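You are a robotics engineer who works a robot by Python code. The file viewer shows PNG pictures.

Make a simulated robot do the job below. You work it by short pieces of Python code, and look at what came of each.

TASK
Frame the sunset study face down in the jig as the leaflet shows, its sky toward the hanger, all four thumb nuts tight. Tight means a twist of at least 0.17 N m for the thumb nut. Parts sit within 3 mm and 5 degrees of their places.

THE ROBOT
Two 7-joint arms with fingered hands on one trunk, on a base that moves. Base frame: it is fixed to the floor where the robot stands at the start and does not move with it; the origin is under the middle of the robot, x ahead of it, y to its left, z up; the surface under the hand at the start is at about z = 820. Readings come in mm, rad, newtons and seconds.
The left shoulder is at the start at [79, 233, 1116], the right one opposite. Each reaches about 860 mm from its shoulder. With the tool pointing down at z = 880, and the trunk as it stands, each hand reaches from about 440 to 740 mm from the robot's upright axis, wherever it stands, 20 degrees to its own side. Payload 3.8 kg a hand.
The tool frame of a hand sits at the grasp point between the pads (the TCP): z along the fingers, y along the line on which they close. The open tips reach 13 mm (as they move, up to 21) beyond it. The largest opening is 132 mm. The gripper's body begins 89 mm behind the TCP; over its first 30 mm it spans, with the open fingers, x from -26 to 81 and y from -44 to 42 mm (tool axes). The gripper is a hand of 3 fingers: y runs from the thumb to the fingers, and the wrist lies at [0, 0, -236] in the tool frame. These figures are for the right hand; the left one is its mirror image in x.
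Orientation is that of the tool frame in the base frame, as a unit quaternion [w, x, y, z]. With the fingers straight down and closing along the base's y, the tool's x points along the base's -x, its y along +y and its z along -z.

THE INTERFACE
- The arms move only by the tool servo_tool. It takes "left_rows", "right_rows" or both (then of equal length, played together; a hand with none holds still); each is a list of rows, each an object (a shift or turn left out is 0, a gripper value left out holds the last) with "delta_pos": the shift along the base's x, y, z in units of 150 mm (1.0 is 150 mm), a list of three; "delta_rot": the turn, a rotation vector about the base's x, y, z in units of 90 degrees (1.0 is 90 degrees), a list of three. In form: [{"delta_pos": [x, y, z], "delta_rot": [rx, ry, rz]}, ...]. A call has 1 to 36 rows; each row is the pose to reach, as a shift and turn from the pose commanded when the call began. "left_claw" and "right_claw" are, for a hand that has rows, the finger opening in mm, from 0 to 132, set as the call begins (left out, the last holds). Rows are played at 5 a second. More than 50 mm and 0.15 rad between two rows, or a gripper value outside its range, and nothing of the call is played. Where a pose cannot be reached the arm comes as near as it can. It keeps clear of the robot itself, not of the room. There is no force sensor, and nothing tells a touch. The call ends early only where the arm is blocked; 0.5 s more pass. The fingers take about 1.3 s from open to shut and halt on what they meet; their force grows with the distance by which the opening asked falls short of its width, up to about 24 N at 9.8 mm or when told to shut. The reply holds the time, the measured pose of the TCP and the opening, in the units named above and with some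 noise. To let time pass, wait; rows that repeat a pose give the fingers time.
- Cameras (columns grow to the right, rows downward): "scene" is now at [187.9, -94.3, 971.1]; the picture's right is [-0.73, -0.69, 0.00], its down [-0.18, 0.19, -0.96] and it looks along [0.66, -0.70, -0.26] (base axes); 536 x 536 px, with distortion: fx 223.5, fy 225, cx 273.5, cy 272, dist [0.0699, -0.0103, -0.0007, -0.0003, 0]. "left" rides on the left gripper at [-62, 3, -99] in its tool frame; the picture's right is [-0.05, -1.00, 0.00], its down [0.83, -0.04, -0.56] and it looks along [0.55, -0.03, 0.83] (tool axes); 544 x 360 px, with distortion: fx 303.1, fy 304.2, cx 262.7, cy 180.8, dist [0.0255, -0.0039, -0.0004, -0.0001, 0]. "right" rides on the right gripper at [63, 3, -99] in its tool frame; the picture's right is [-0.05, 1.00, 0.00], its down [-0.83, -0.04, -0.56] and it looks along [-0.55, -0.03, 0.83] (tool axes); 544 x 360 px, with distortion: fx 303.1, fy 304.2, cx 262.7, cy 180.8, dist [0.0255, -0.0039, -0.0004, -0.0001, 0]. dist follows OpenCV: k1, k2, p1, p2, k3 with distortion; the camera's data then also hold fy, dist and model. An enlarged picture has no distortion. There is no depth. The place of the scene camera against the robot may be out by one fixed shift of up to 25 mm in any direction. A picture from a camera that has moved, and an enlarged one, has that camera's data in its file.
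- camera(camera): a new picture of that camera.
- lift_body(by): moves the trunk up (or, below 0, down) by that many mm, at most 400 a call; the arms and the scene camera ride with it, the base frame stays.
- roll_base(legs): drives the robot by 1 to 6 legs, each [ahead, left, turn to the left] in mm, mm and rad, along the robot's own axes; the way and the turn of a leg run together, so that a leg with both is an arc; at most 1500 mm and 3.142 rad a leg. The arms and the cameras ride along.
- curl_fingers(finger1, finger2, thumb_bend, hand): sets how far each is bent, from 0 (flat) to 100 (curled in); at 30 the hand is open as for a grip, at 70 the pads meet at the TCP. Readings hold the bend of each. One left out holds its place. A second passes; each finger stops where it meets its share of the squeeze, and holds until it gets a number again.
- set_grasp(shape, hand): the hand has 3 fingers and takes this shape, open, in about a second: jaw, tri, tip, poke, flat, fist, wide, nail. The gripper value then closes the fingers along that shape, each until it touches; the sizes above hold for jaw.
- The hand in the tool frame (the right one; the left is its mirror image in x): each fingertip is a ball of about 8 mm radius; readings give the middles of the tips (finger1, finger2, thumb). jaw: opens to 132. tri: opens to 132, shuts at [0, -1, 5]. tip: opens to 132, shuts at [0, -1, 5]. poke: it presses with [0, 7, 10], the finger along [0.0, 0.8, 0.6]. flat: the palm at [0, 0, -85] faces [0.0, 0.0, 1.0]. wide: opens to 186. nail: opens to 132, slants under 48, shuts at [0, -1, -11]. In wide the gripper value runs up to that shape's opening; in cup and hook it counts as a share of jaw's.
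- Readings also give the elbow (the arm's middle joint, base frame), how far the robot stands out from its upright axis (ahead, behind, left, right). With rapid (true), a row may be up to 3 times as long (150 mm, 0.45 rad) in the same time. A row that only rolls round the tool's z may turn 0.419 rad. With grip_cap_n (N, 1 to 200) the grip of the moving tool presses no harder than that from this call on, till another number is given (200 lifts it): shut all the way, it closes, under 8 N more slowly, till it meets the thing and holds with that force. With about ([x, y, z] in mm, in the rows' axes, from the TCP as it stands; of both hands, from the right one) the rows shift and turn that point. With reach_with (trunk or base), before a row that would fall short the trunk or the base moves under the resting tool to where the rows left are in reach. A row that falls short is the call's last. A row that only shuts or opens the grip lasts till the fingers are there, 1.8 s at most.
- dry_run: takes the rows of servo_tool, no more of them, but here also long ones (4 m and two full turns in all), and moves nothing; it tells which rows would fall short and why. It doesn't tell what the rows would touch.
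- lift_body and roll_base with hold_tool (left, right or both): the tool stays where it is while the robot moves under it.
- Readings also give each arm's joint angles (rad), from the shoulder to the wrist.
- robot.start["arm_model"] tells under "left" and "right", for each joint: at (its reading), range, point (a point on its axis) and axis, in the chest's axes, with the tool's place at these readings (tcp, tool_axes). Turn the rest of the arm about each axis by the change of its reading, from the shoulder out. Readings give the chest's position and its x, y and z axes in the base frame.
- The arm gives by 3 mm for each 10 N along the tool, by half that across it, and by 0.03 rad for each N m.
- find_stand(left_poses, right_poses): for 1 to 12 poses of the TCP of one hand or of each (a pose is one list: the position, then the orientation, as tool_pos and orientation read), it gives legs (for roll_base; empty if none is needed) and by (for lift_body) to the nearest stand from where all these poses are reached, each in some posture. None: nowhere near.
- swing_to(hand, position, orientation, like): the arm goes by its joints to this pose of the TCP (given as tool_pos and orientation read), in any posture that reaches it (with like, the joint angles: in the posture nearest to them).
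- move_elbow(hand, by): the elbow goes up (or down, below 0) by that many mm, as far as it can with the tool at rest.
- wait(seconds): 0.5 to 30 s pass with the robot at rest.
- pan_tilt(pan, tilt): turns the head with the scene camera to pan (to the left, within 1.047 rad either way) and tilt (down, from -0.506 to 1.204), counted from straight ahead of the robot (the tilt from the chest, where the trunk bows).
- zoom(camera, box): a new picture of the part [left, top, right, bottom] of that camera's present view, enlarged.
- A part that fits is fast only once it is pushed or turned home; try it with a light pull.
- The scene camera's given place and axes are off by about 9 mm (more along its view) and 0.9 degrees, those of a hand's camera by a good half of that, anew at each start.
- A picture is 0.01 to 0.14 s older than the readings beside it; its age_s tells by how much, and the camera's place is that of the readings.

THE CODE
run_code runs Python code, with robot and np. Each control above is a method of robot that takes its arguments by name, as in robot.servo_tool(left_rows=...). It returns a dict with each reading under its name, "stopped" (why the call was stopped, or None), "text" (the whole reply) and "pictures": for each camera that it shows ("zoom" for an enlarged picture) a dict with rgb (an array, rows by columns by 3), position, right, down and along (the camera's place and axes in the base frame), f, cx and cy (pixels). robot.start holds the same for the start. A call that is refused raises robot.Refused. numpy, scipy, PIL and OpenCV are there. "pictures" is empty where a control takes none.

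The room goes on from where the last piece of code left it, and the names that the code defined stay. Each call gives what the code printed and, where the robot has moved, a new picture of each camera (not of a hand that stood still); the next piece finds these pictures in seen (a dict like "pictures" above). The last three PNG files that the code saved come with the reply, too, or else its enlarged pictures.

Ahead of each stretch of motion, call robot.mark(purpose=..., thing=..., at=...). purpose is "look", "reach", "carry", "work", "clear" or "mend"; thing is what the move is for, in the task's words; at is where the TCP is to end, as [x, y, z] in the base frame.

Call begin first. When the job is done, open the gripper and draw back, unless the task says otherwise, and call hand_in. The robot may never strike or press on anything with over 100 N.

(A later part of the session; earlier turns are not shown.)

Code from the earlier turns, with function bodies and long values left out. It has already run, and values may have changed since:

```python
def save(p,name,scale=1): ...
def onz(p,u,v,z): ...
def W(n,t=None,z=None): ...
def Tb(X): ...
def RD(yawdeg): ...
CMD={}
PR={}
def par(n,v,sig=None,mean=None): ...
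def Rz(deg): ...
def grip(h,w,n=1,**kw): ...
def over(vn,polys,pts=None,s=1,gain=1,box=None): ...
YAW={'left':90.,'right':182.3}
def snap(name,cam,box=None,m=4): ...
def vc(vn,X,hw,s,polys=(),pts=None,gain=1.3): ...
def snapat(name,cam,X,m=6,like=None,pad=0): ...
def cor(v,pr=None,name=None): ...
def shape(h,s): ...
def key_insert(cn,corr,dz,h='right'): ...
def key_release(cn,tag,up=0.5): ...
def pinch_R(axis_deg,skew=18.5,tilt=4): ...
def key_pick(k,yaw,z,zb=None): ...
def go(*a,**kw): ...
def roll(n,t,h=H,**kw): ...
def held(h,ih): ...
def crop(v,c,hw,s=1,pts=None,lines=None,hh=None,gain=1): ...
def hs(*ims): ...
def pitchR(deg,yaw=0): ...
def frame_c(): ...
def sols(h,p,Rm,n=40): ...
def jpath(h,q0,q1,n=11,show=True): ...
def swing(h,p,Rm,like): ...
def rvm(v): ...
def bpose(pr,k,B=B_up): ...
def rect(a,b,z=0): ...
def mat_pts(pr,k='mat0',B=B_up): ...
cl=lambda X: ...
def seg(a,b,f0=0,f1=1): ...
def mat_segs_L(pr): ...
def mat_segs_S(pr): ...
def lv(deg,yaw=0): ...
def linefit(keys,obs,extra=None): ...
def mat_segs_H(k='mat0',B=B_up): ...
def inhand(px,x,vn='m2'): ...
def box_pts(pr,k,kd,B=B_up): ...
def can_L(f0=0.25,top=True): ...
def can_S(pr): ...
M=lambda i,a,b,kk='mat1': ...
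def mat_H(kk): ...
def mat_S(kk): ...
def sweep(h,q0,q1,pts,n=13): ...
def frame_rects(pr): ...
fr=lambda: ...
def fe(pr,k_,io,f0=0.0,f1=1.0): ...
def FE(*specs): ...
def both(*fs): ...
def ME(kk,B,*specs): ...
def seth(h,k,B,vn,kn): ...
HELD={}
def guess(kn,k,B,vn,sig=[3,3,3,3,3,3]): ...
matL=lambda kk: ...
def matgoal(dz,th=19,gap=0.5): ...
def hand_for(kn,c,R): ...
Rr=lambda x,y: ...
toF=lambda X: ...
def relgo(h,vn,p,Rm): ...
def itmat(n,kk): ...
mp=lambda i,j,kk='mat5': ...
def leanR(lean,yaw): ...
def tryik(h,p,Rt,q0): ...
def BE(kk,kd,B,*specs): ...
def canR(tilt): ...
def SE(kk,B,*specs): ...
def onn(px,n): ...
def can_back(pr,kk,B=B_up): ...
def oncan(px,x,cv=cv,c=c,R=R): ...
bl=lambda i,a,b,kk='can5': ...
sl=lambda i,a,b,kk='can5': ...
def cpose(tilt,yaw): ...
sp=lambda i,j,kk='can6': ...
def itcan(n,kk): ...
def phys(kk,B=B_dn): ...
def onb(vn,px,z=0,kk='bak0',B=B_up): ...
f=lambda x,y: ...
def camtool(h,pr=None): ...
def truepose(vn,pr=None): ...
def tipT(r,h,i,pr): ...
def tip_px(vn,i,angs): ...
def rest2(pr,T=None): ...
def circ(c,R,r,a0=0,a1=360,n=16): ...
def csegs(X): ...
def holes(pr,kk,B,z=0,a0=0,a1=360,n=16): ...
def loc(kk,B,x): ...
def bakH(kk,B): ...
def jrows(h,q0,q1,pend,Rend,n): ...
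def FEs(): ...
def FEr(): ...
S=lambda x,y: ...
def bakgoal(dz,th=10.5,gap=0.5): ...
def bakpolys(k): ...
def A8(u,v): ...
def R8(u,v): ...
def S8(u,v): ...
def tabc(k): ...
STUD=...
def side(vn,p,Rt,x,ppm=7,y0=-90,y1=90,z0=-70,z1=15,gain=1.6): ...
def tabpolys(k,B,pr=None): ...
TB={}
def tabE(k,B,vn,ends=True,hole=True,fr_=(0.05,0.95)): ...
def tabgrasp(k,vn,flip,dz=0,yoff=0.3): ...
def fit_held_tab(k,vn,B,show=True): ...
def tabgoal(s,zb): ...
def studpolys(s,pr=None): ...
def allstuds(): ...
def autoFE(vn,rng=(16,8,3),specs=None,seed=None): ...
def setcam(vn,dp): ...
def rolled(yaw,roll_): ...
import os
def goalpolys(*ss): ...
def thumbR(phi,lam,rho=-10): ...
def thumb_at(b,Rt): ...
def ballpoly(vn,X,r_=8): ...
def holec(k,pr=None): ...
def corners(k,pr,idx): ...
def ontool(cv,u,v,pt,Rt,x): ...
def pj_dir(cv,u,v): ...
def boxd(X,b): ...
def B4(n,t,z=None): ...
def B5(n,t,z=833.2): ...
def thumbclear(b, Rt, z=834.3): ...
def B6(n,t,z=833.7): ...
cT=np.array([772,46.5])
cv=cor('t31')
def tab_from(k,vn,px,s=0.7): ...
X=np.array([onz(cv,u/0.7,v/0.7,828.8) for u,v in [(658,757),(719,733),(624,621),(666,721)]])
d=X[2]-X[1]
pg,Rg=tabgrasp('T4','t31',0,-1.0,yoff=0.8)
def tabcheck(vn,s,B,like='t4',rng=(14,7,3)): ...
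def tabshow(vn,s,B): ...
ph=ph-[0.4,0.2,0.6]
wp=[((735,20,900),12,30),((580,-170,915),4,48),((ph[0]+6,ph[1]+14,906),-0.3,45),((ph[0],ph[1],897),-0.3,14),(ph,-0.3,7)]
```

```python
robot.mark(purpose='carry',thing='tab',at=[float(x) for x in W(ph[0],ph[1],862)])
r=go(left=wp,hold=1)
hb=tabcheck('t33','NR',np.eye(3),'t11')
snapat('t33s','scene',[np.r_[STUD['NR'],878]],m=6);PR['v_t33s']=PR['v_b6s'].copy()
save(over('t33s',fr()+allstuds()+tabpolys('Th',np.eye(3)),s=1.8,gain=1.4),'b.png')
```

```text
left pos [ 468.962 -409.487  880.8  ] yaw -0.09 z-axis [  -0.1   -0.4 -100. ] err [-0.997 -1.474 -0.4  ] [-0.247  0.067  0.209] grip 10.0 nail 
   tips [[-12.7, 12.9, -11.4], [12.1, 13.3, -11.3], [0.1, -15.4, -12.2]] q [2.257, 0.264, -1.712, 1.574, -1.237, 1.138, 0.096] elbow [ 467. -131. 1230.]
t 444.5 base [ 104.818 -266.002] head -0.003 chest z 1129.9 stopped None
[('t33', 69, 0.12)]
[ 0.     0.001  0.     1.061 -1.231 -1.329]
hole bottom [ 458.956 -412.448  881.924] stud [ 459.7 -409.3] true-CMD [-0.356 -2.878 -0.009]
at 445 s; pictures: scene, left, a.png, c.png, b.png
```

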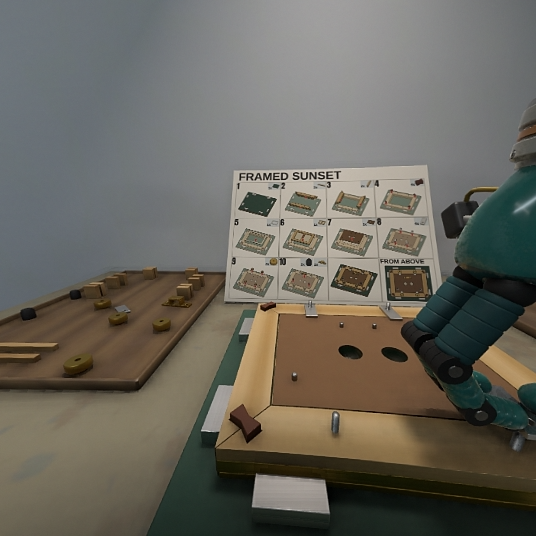

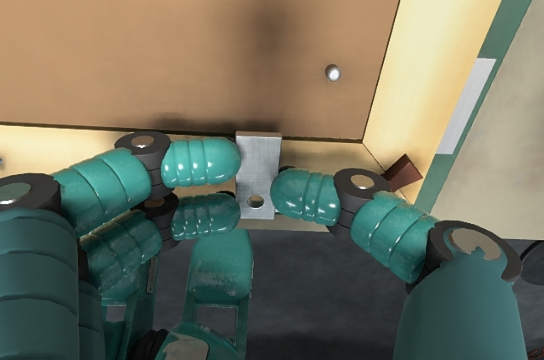

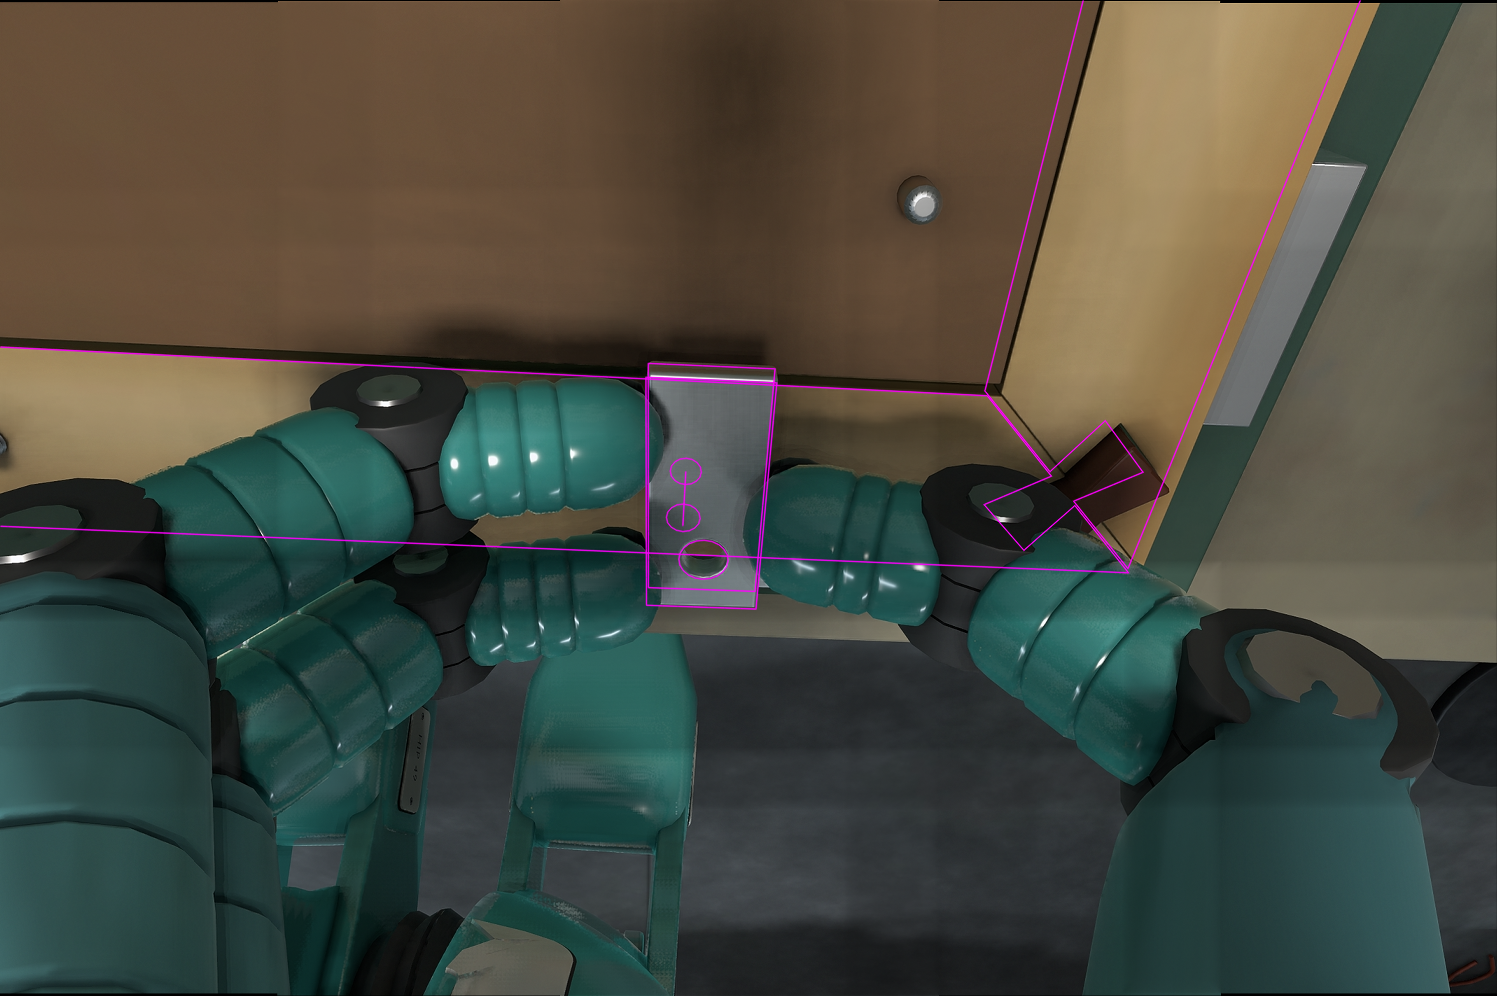

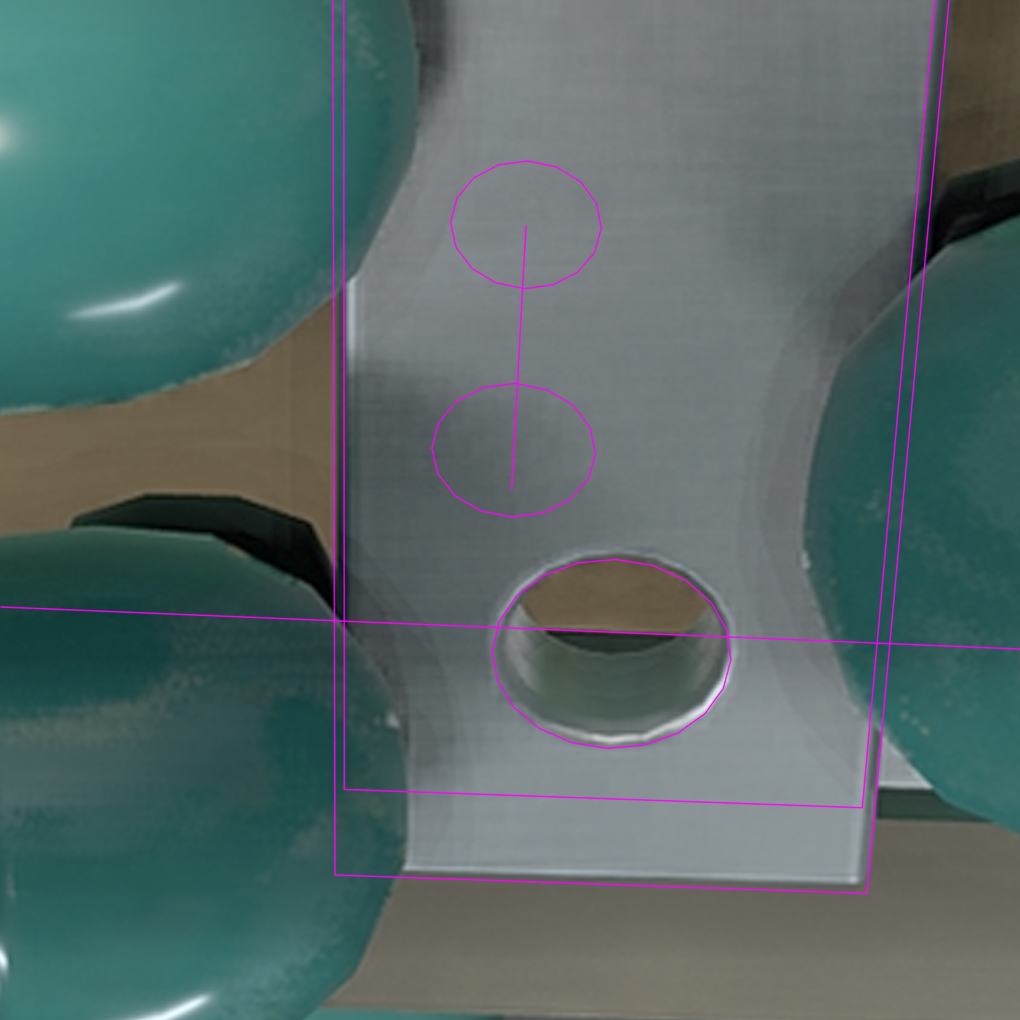

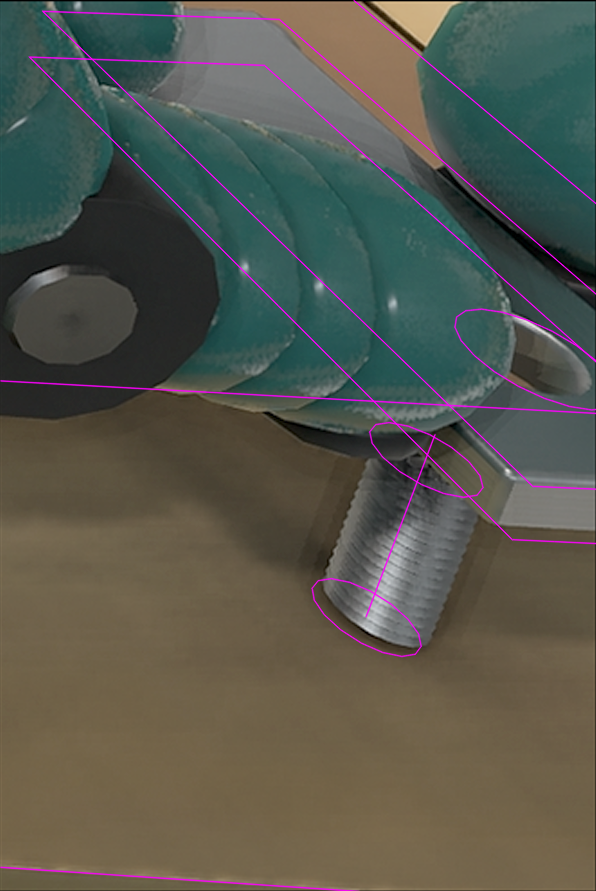

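```python
setcam('t33',(0,2.7,0));autoFE('t33',rng=(7,4,3))
HELD['tab']=(np.array([0.85,-1.5,-4.7]),np.diag([-1.,1,-1]))
hb=tabshow('t33','NR',np.eye(3))
snap('t33s2','scene',box=(300,380,536,536));PR['v_t33s2']=PR['v_b6s'].copy();autoFE('t33s2',rng=(6,3),specs=[('Ln','i',0.3,0.9),('Ln','o',0.2,0.9)])
PR['v_t33s']=PR['v_t33s2'].copy()
save(over('t33s',fr()+allstuds()+tabpolys('Th',np.eye(3)),s=1.8,gain=1.4),'b.png')
```

```text
[('t33', 146, 0.16)]
[ 0.001  0.     0.    -1.493 -1.245 -1.7  ]
hole bottom [ 459.355 -409.753  882.168] stud [ 459.7 -409.3] true-CMD [-0.206 -0.234  0.243]
[('t33s2', 50, 0.18)]
[-0.    -0.    -0.     0.018 -0.012  0.334]
at 445 s; pictures: a.png, c.png, b.png
```

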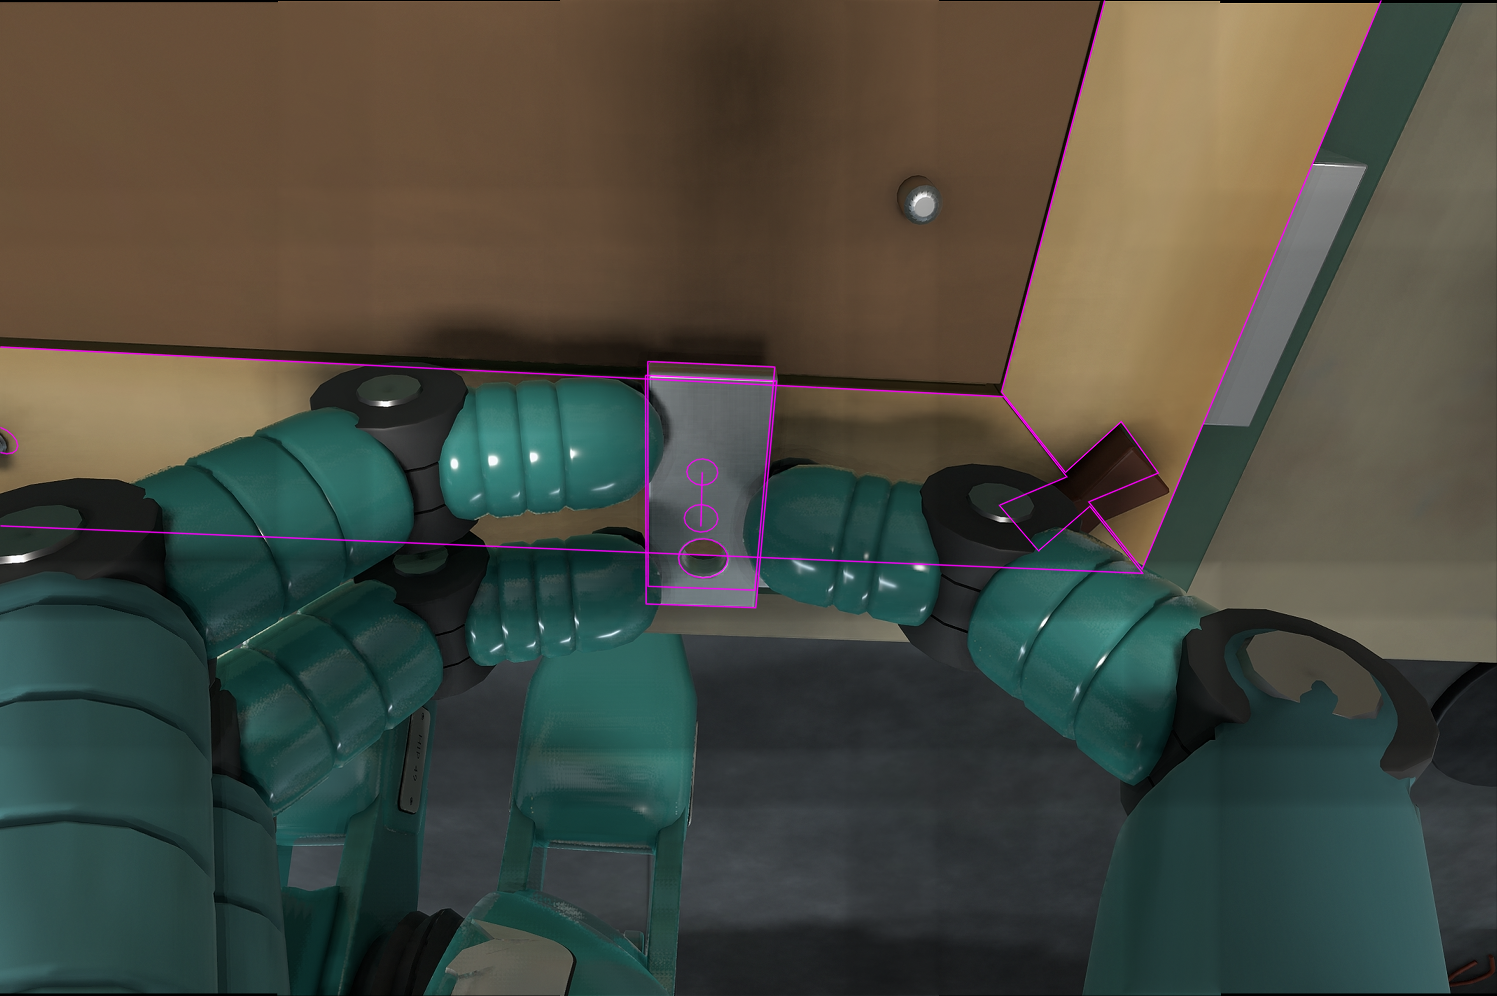

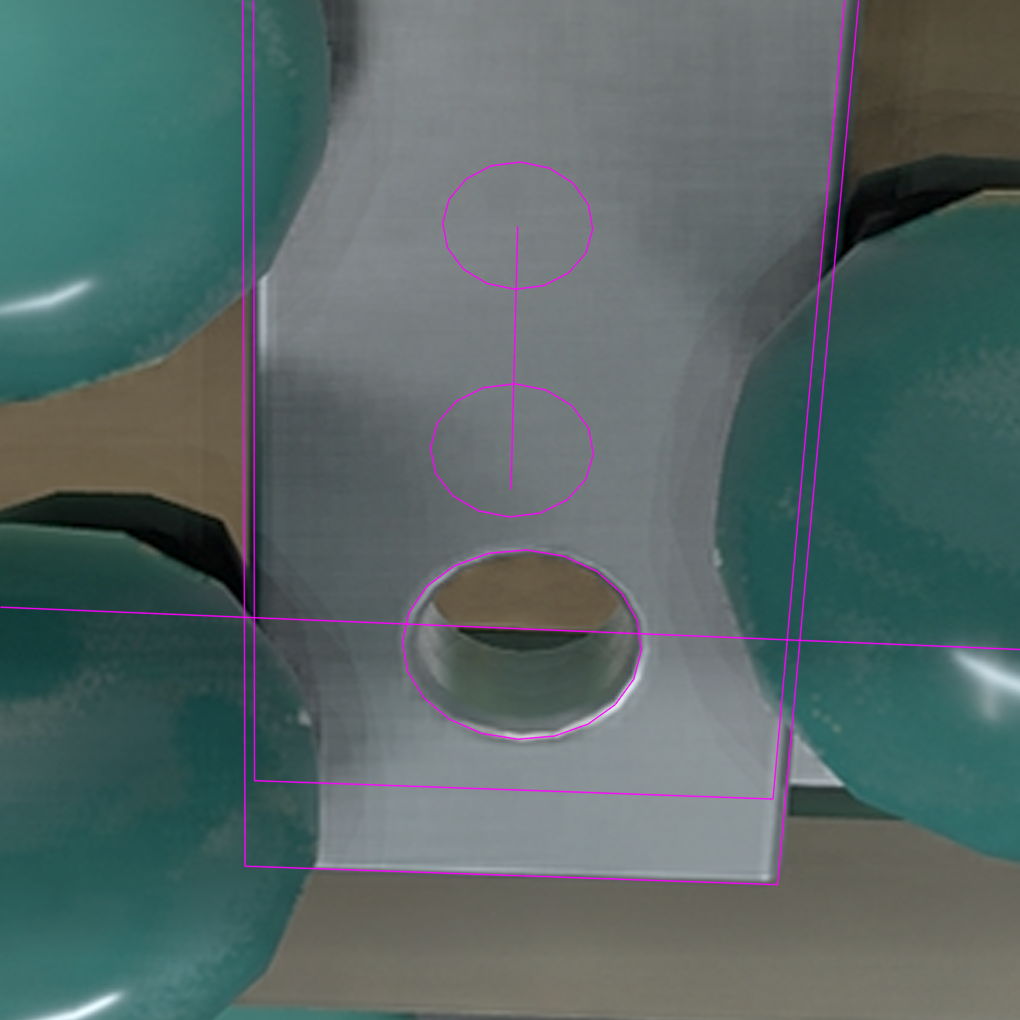

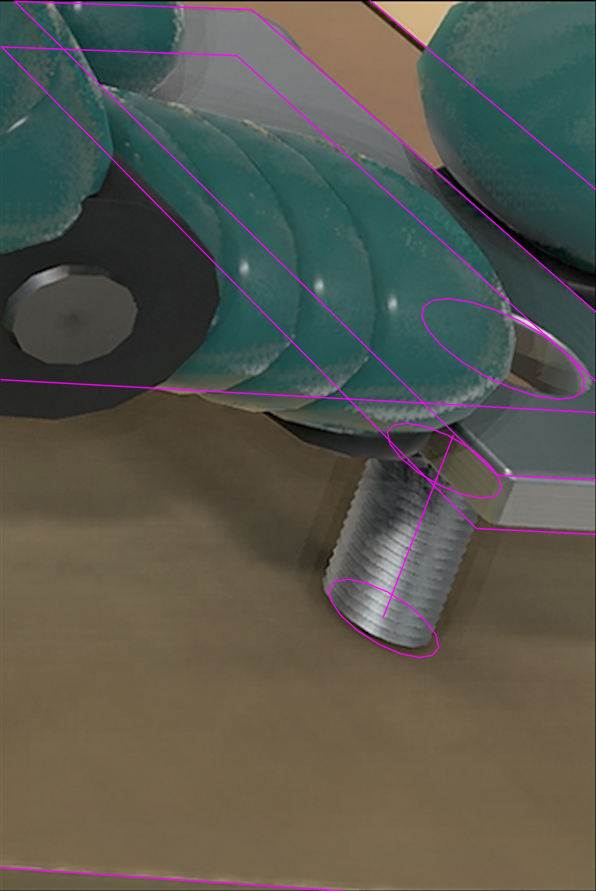

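```python
p0=Tb(CMD['left'][0])
r=go(left=[(p0+[0.5,0.8,-2],None,1.5),(p0+[0.5,0.8,-7.3],None,2)])
hb=tabcheck('t34','NR',np.eye(3),'t33',rng=(14,7,3));os.remove('a.png')
```

```text
left pos [ 470.554 -407.613  873.6  ] yaw -0.09 z-axis [  -0.1   -0.4 -100. ] err [ 0.095 -0.399 -0.3  ] [-0.247  0.067  0.209] grip 9.6 nail 
   tips [[-12.2, 12.7, -9.8], [12.1, 13.3, -11.3], [0.1, -13.5, -12.1]] q [2.244, 0.262, -1.721, 1.573, -1.248, 1.129, 0.094] elbow [ 468. -131. 1226.]
t 446.2 base [ 104.726 -266.042] head -0.003 chest z 1129.9 stopped None
[('t34', 138, 0.02)]
[ 0.     0.001  0.002 -0.908 -1.222 -1.015]
hole bottom [ 460.616 -408.261  875.161] stud [ 459.7 -409.3] true-CMD [0.557 0.44  0.527]
at 446 s; pictures: scene, left, c.png
```

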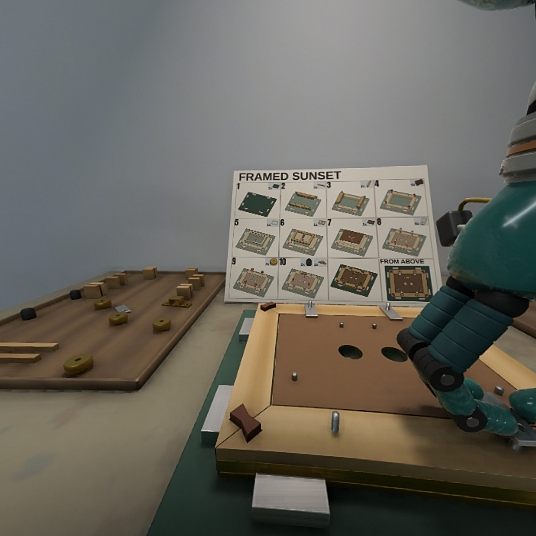

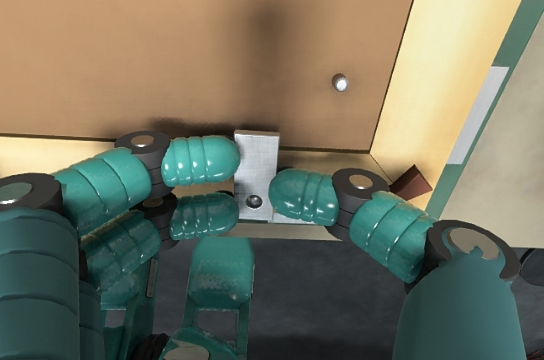

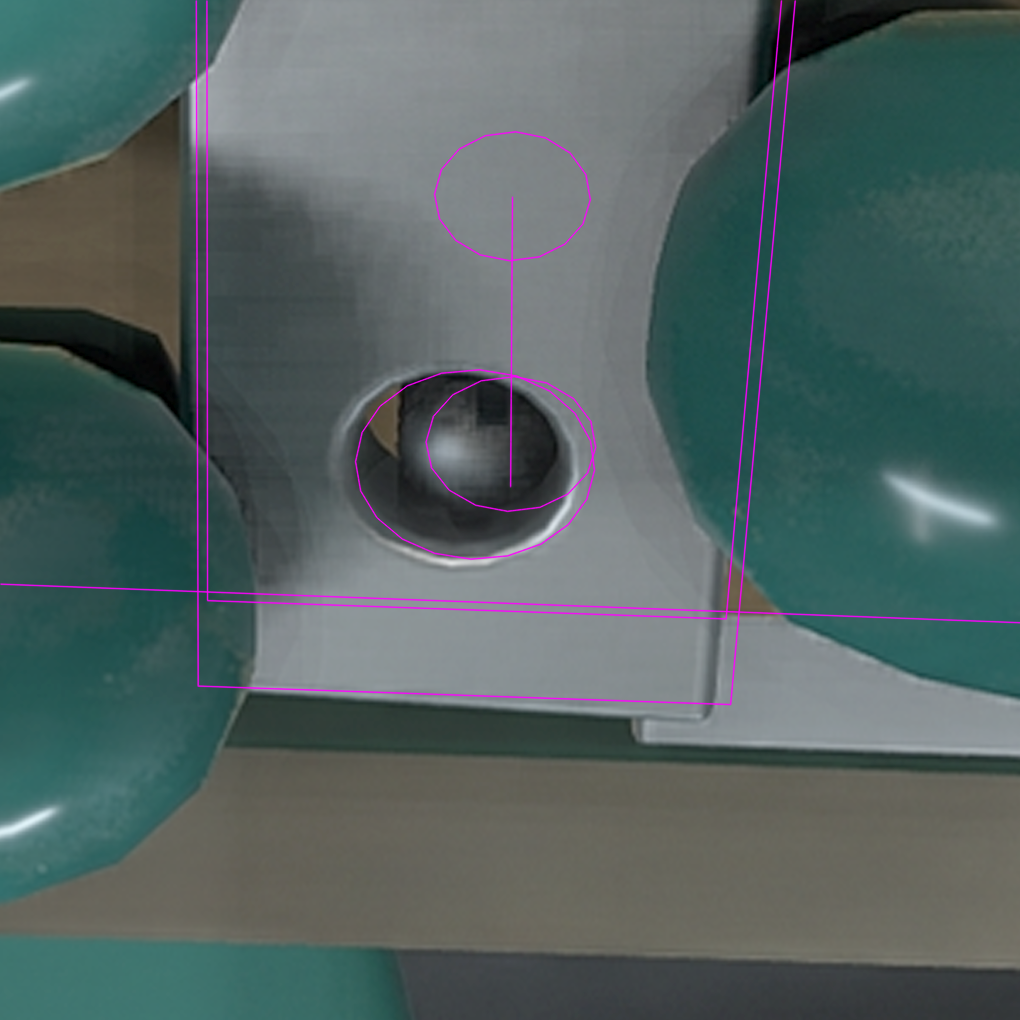

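```python
p0=Tb(CMD['left'][0])
r=go(left=[(p0+[-0.3,-0.5,-3],None,2),(np.r_[p0[:2]+[-0.3,-0.5],861.8],None,3)])
hb=tabcheck('t35','NR',np.eye(3),'t33',rng=(14,7,3));os.remove('a.png')
save(vc('t35',np.r_[STUD['NR']+[9,0],868],220,2.4,allstuds()+goalpolys('NR')),'c.png')
```

```text
left pos [ 469.844 -408.242  863.2  ] yaw -0.09 z-axis [  -0.1   -0.4 -100. ] err [-0.315 -0.528  1.4  ] [-0.247  0.067  0.209] grip 9.9 nail 
   tips [[-11.9, 13.1, -10.8], [12.1, 13.3, -11.3], [0.1, -13.5, -12.1]] q [2.231, 0.25, -1.735, 1.571, -1.265, 1.114, 0.103] elbow [ 473. -133. 1222.]
t 447.9 base [ 104.818 -266.002] head -0.003 chest z 1129.9 stopped None
[('t35', 140, 0.24)]
[-0.001  0.002  0.001 -0.465 -0.106 -0.813]
hole bottom [ 459.626 -408.482  864.029] stud [ 459.7 -409.3] true-CMD [-0.134  0.727  1.507]
at 448 s; pictures: scene, left, c.png
```

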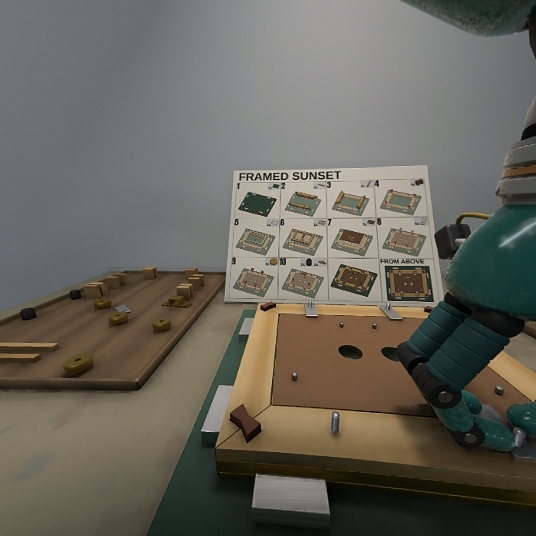

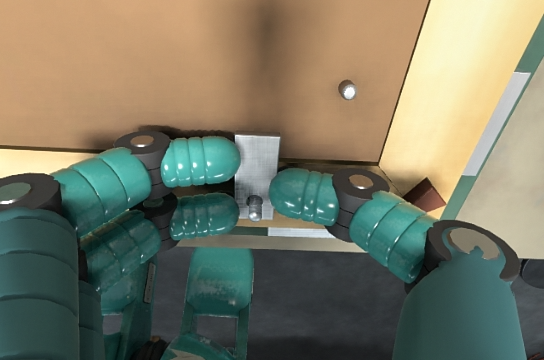

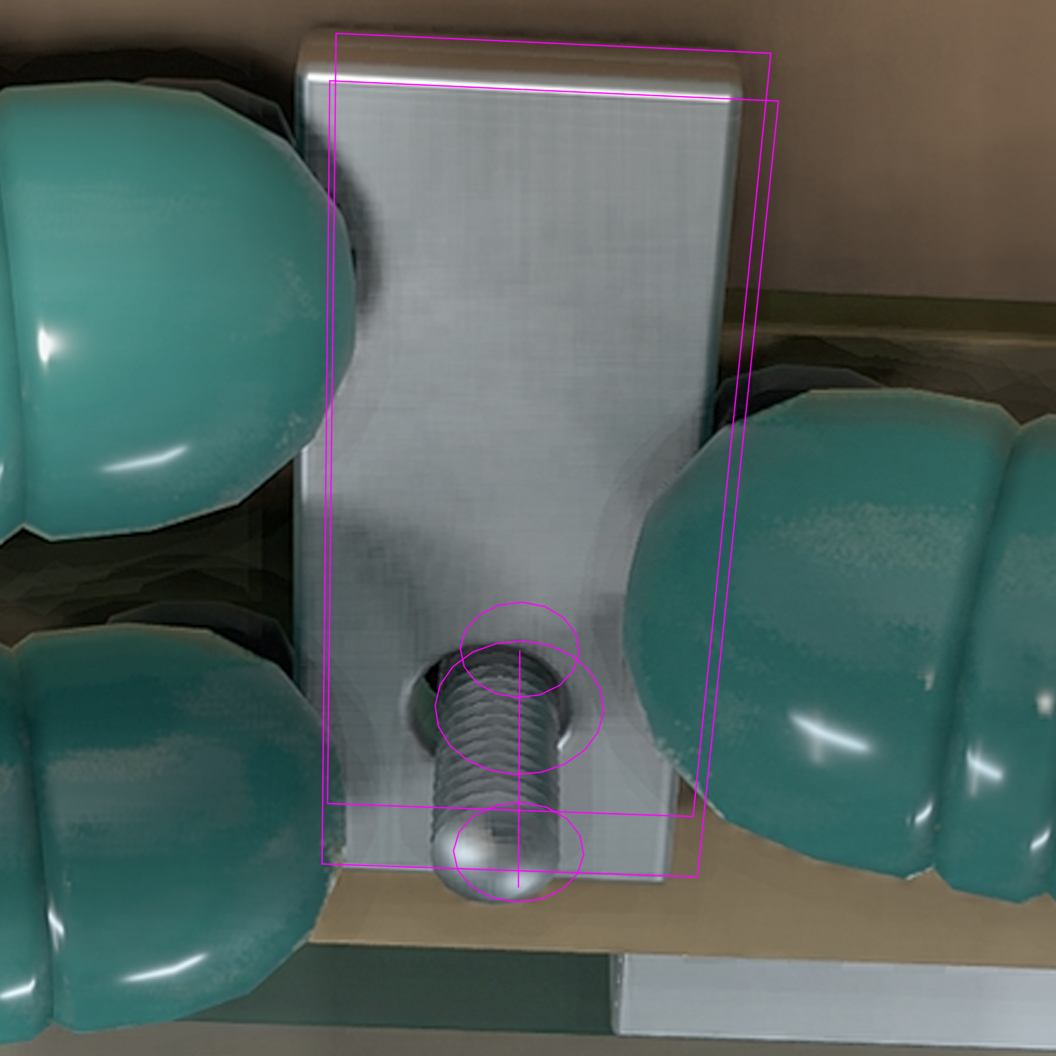

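```python
STUD['NR']=np.array([459.6,-408.5])
p0=Tb(CMD['left'][0])
robot.mark(purpose='clear',thing='tab',at=[float(x) for x in W(p0[0],p0[1],897)])
r=grip('left',22,1)
r=go(left=[(np.r_[p0[:2],897],None,14)],quiet=True);YAW['left']=-0.3
snap('t36','left');PR['v_t36']=PR['v_t33'].copy();autoFE('t36',rng=(14,7,3))
save(vc('t36',np.r_[STUD['NR']+[9,0],868],180,2.6,allstuds()+goalpolys('NR')),'b.png')
cT=PR['T3'][:2]+[1,0];a3=48.6
robot.mark(purpose='reach',thing='tab',at=[float(x) for x in W(cT[0],cT[1],823)])
r=go(left=[((490,-370,912),2,30),((590,-170,915),22,48),(np.r_[cT-[8,14],880],a3,45),(np.r_[cT,866],a3,14),(np.r_[cT,850],a3,9)],lc=18)
snap('t37','left')
save(over('t37',tabpolys('T3',TB['T3']),s=0.7),'a.png')
```

```text
left pos [ 469.582 -408.136  862.8  ] yaw -0.09 z-axis [  -0.1   -0.4 -100. ] err [-0.577 -0.423  1.   ] [-0.247  0.067  0.209] grip 20.6 nail 
   tips [[-12.5, 19.6, -10.9], [12.5, 19.9, -10.9], [-0.4, -20.3, -12.5]] q [2.231, 0.25, -1.735, 1.571, -1.265, 1.114, 0.103] elbow [ 473. -133. 1222.]
t 449.1 base [ 104.818 -266.002] head -0.003 chest z 1129.9 stopped None
[('t36', 178, 0.24)]
[-0.     0.001  0.001 -0.486 -1.446 -0.965]
left pos [703.507  37.615 848.9  ] yaw 48.38 z-axis [   0.     0.3 -100. ] err [-0.116  0.046 -1.1  ] [ 0.16  -0.026 -0.216] grip 17.6 nail 
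   tips [[-11.0, 16.8, -9.9], [11.6, 16.4, -9.4], [0.9, -17.7, -11.6]] q [1.981, 1.079, -1.918, 1.26, -1.171, 1.166, -0.255] elbow [ 442.  139. 1194.]
t 454.3 base [ 104.818 -266.002] head -0.003 chest z 1124.6 stopped None
at 454 s; pictures: scene, left, b.png, a.png
```

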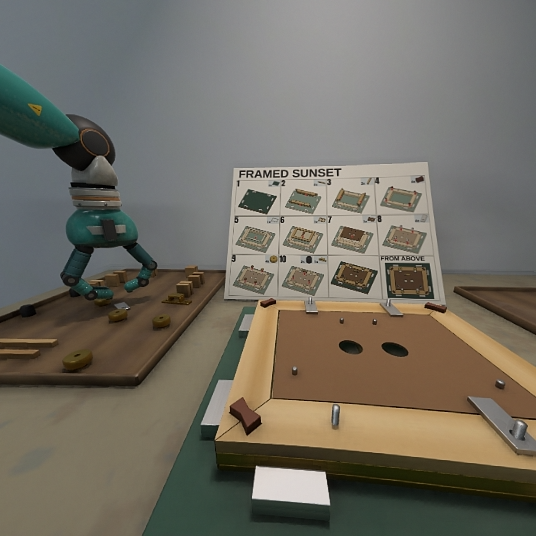

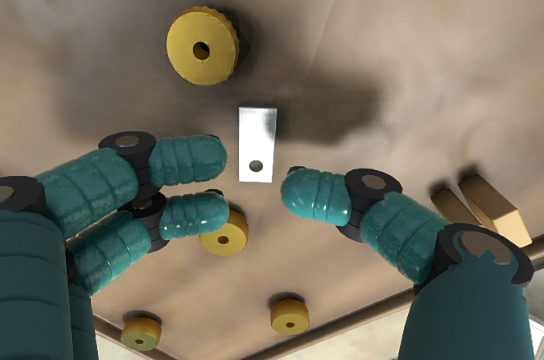

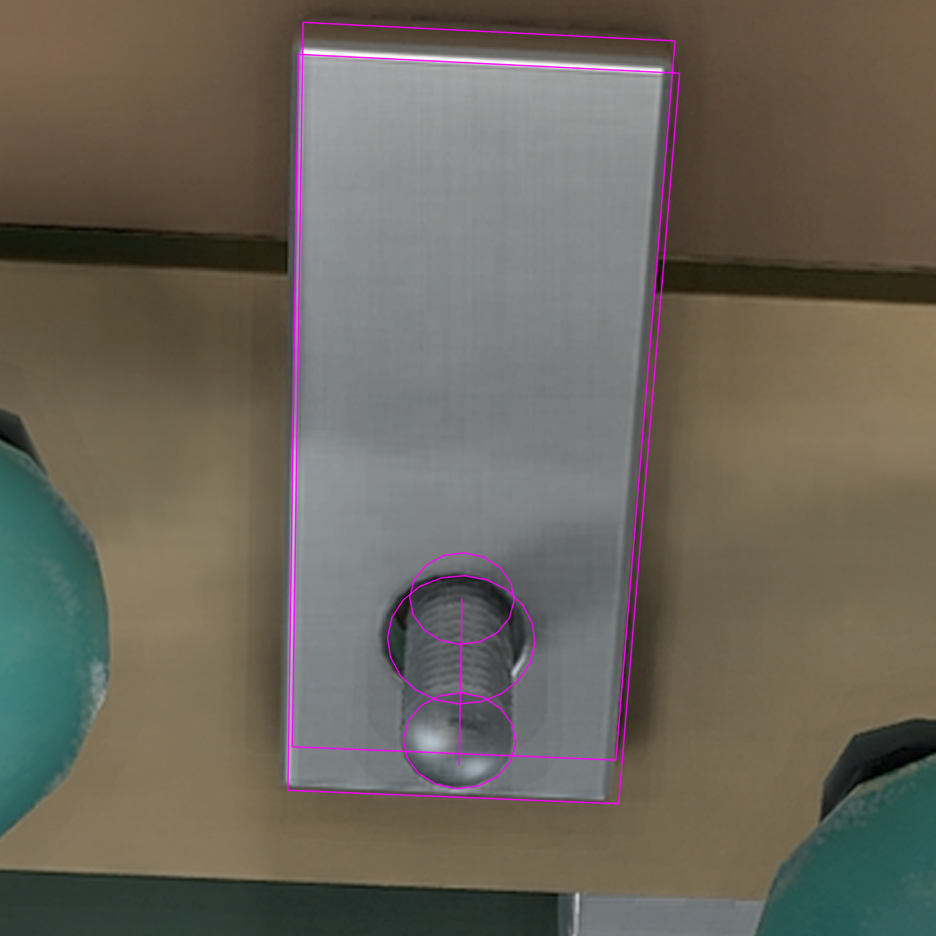

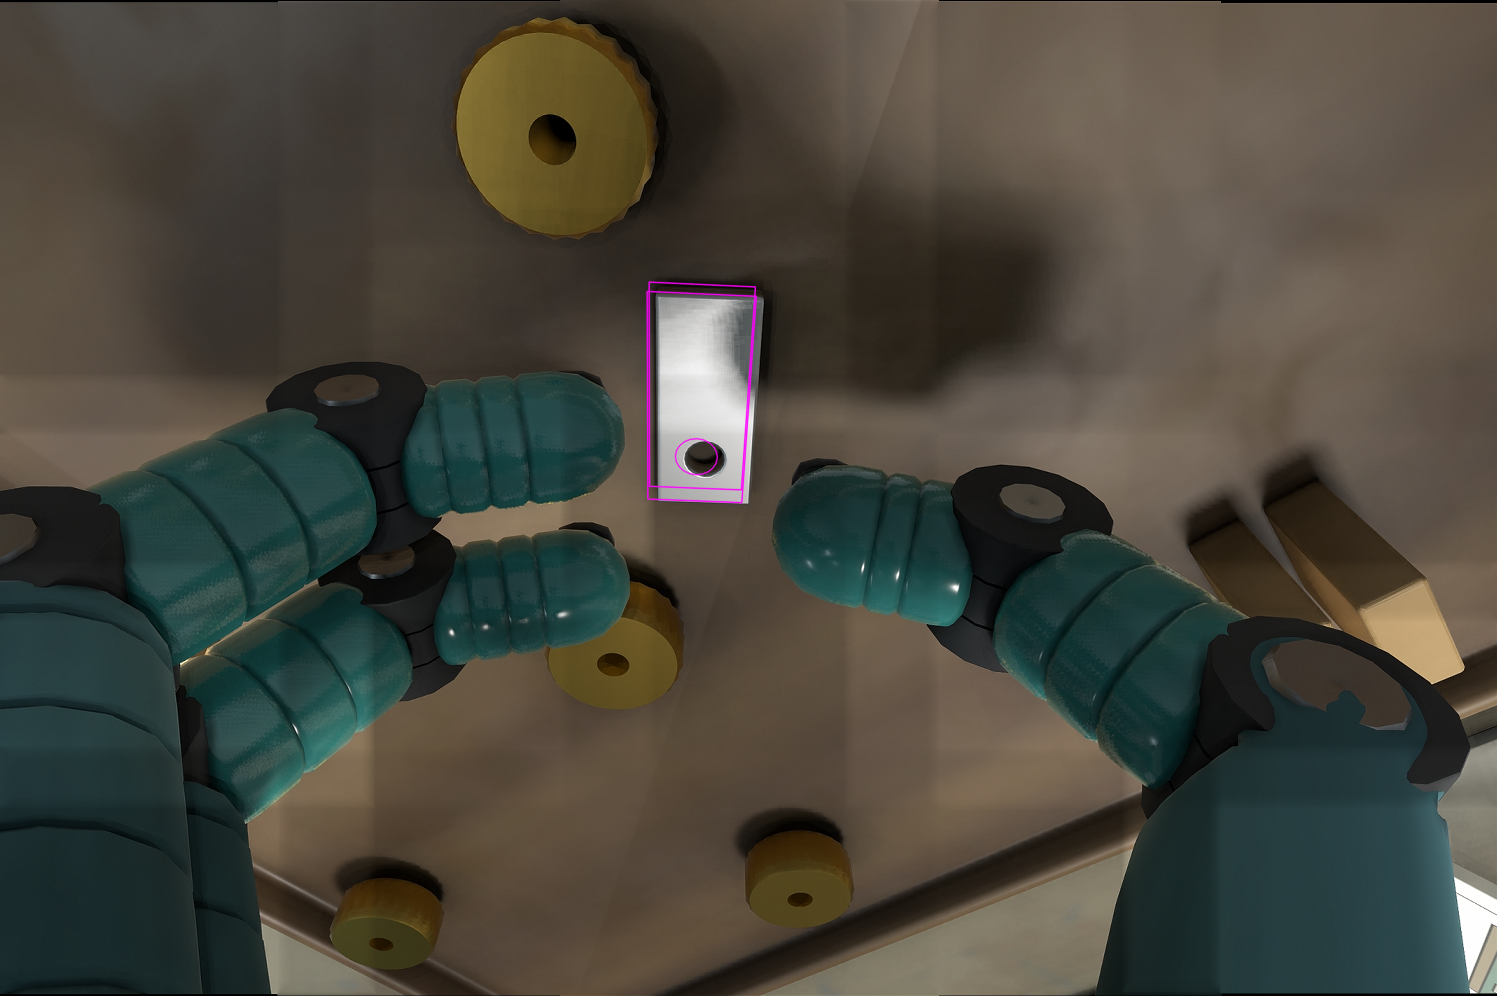

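```python
tab_from('T3','t37',[(656,501),(749,503),(764,298),(656,293)])
pg,Rg=tabgrasp('T3','t37',0,-1.0,yoff=0.8);print(pg)
pg[2]=822.4
r=go(left=[(pg+[0,0,12],Rg,9),(pg,Rg,4)],quiet=True)
r=grip('left',0,2,grip_cap_n=5)
robot.mark(purpose='carry',thing='tab',at=[float(x) for x in W(471,-298,863)])
r=go(left=[(pg+[0,0,16],None,7),(pg+[0,0,40],None,10)]);YAW['left']=float(np.degrees(np.arctan2(TB['T3'][1,0],TB['T3'][0,0])))
snap('t38','left')
HELD['tab']=(np.array([0.85,-1.3,-4.7]),np.diag([-1.,1,-1]))
guess('tab','Th',TB['T3'],'t38',sig=[3,3,0.3,0.3,0.3,0.3])
save(vc('t38',PR['Th'][:3],220,2.5,tabpolys('Th',TB['T3'])),'b.png')
```

```text
T3 [703.456  36.479 828.8  ] 48.77102244561245 36.51220839456769
[703.884  37.366 822.412]
left pos [702.598  35.923 823.8  ] yaw 48.86 z-axis [  -0.1   -0.6 -100. ] err [-1.286 -1.444  1.4  ] [-0.107  0.157 -0.015] grip 10.0 nail 
   tips [[-12.7, 12.9, -11.0], [11.8, 11.7, -11.0], [0.3, -14.5, -11.4]] q [1.927, 1.058, -1.915, 1.241, -1.178, 1.119, -0.253] elbow [ 449.  136. 1177.]
t 456.8 base [ 104.818 -266.002] head -0.003 chest z 1124.6 stopped None
left pos [703.85   38.087 863.5  ] yaw 48.86 z-axis [  -0.1   -0.6 -100. ] err [-0.035  0.72   1.1  ] [-0.107  0.157 -0.015] grip 9.3 nail 
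   tips [[-12.7, 12.9, -11.0], [12.0, 11.8, -10.0], [0.3, -14.5, -11.4]] q [1.993, 1.098, -1.895, 1.267, -1.169, 1.194, -0.248] elbow [ 441.  141. 1200.]
t 458.6 base [ 104.818 -266.002] head -0.003 chest z 1124.6 stopped None
at 459 s; pictures: scene, left, b.png
```

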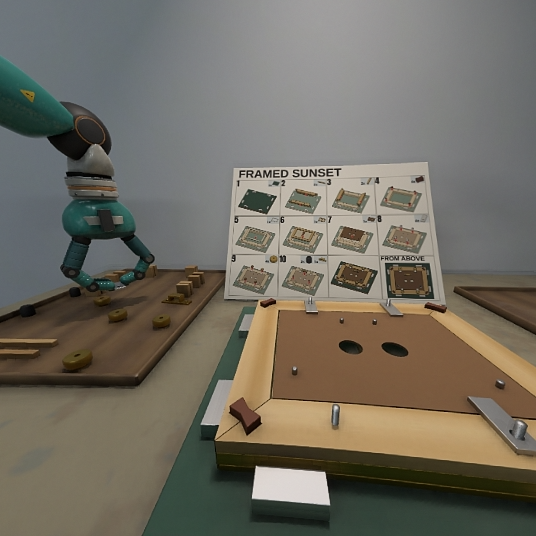

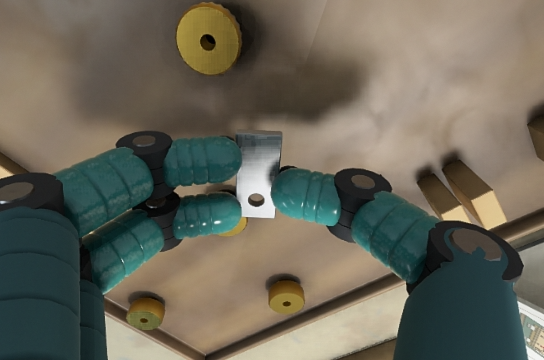

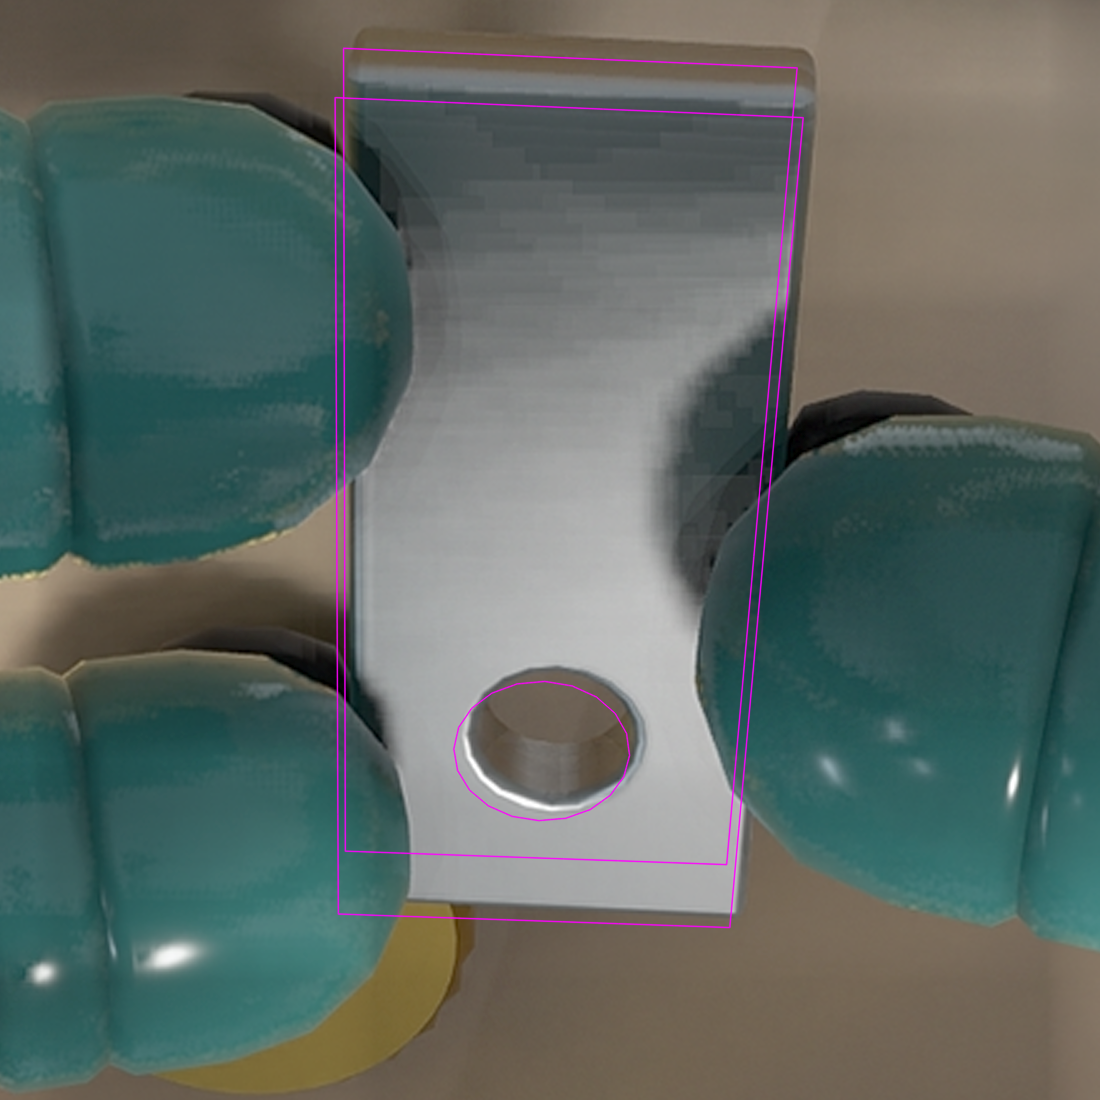

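```python
HELD['tab']=(np.array([0.15,-1.8,-4.7]),np.diag([-1.,1,-1]))
ph,Rh=hand_for('tab',*tabgoal('NL',882.5));print(ph)
ph=ph-[0.2,0.2,0.6]
robot.mark(purpose='carry',thing='tab',at=[float(x) for x in W(ph[0],ph[1],862)])
wp=[((680,10,897),42,30),((570,-150,915),18,48),((ph[0]+8,ph[1]+12,906),-0.3,45),((ph[0],ph[1],897),-0.3,14),(ph,-0.3,7)]
r=go(left=wp,hold=1)
snap('t39','left');autoFE('t39',rng=(22,10,4,3))
hb=tabshow('t39','NL',np.eye(3))
snap('t39s','scene',box=(200,340,480,500));autoFE('t39s',rng=(10,5,3),specs=[('Ln','i',0.3,1),('Ln','o',0.3,1),('Sl','o',0,0.4),('Sl','i',0,0.4)])
save(vc('t39s',np.r_[STUD['NL'],878],180,2.6,fr()+allstuds()+tabpolys('Th',np.eye(3))),'b.png')
```

```text
[ 470.411 -297.458  881.8  ]
left pos [ 469.854 -298.876  882.1  ] yaw -0.56 z-axis [   0.3   -0.4 -100. ] err [-0.357 -1.219  0.9  ] [-0.202 -0.158 -0.263] grip 8.8 nail 
   tips [[-12.7, 12.9, -11.0], [12.0, 11.8, -10.0], [0.3, -14.5, -11.4]] q [2.239, 0.583, -1.773, 1.943, -1.344, 1.079, 0.136] elbow [ 477.  -31. 1252.]
t 461.9 base [ 104.818 -266.002] head -0.003 chest z 1130.2 stopped None
[('t39', 170, 0.05)]
[ 0.001  0.001  0.001  0.153 -1.301 -0.867]
hole bottom [ 459.759 -300.348  882.649] stud [ 460.7 -299.2] true-CMD [-0.739 -0.953  0.764]
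[('t39s', 72, 0.25)]
[ 0.     0.001  0.001  0.402 -0.039  0.283]
at 462 s; pictures: scene, left, a.png, c.png, b.png
```

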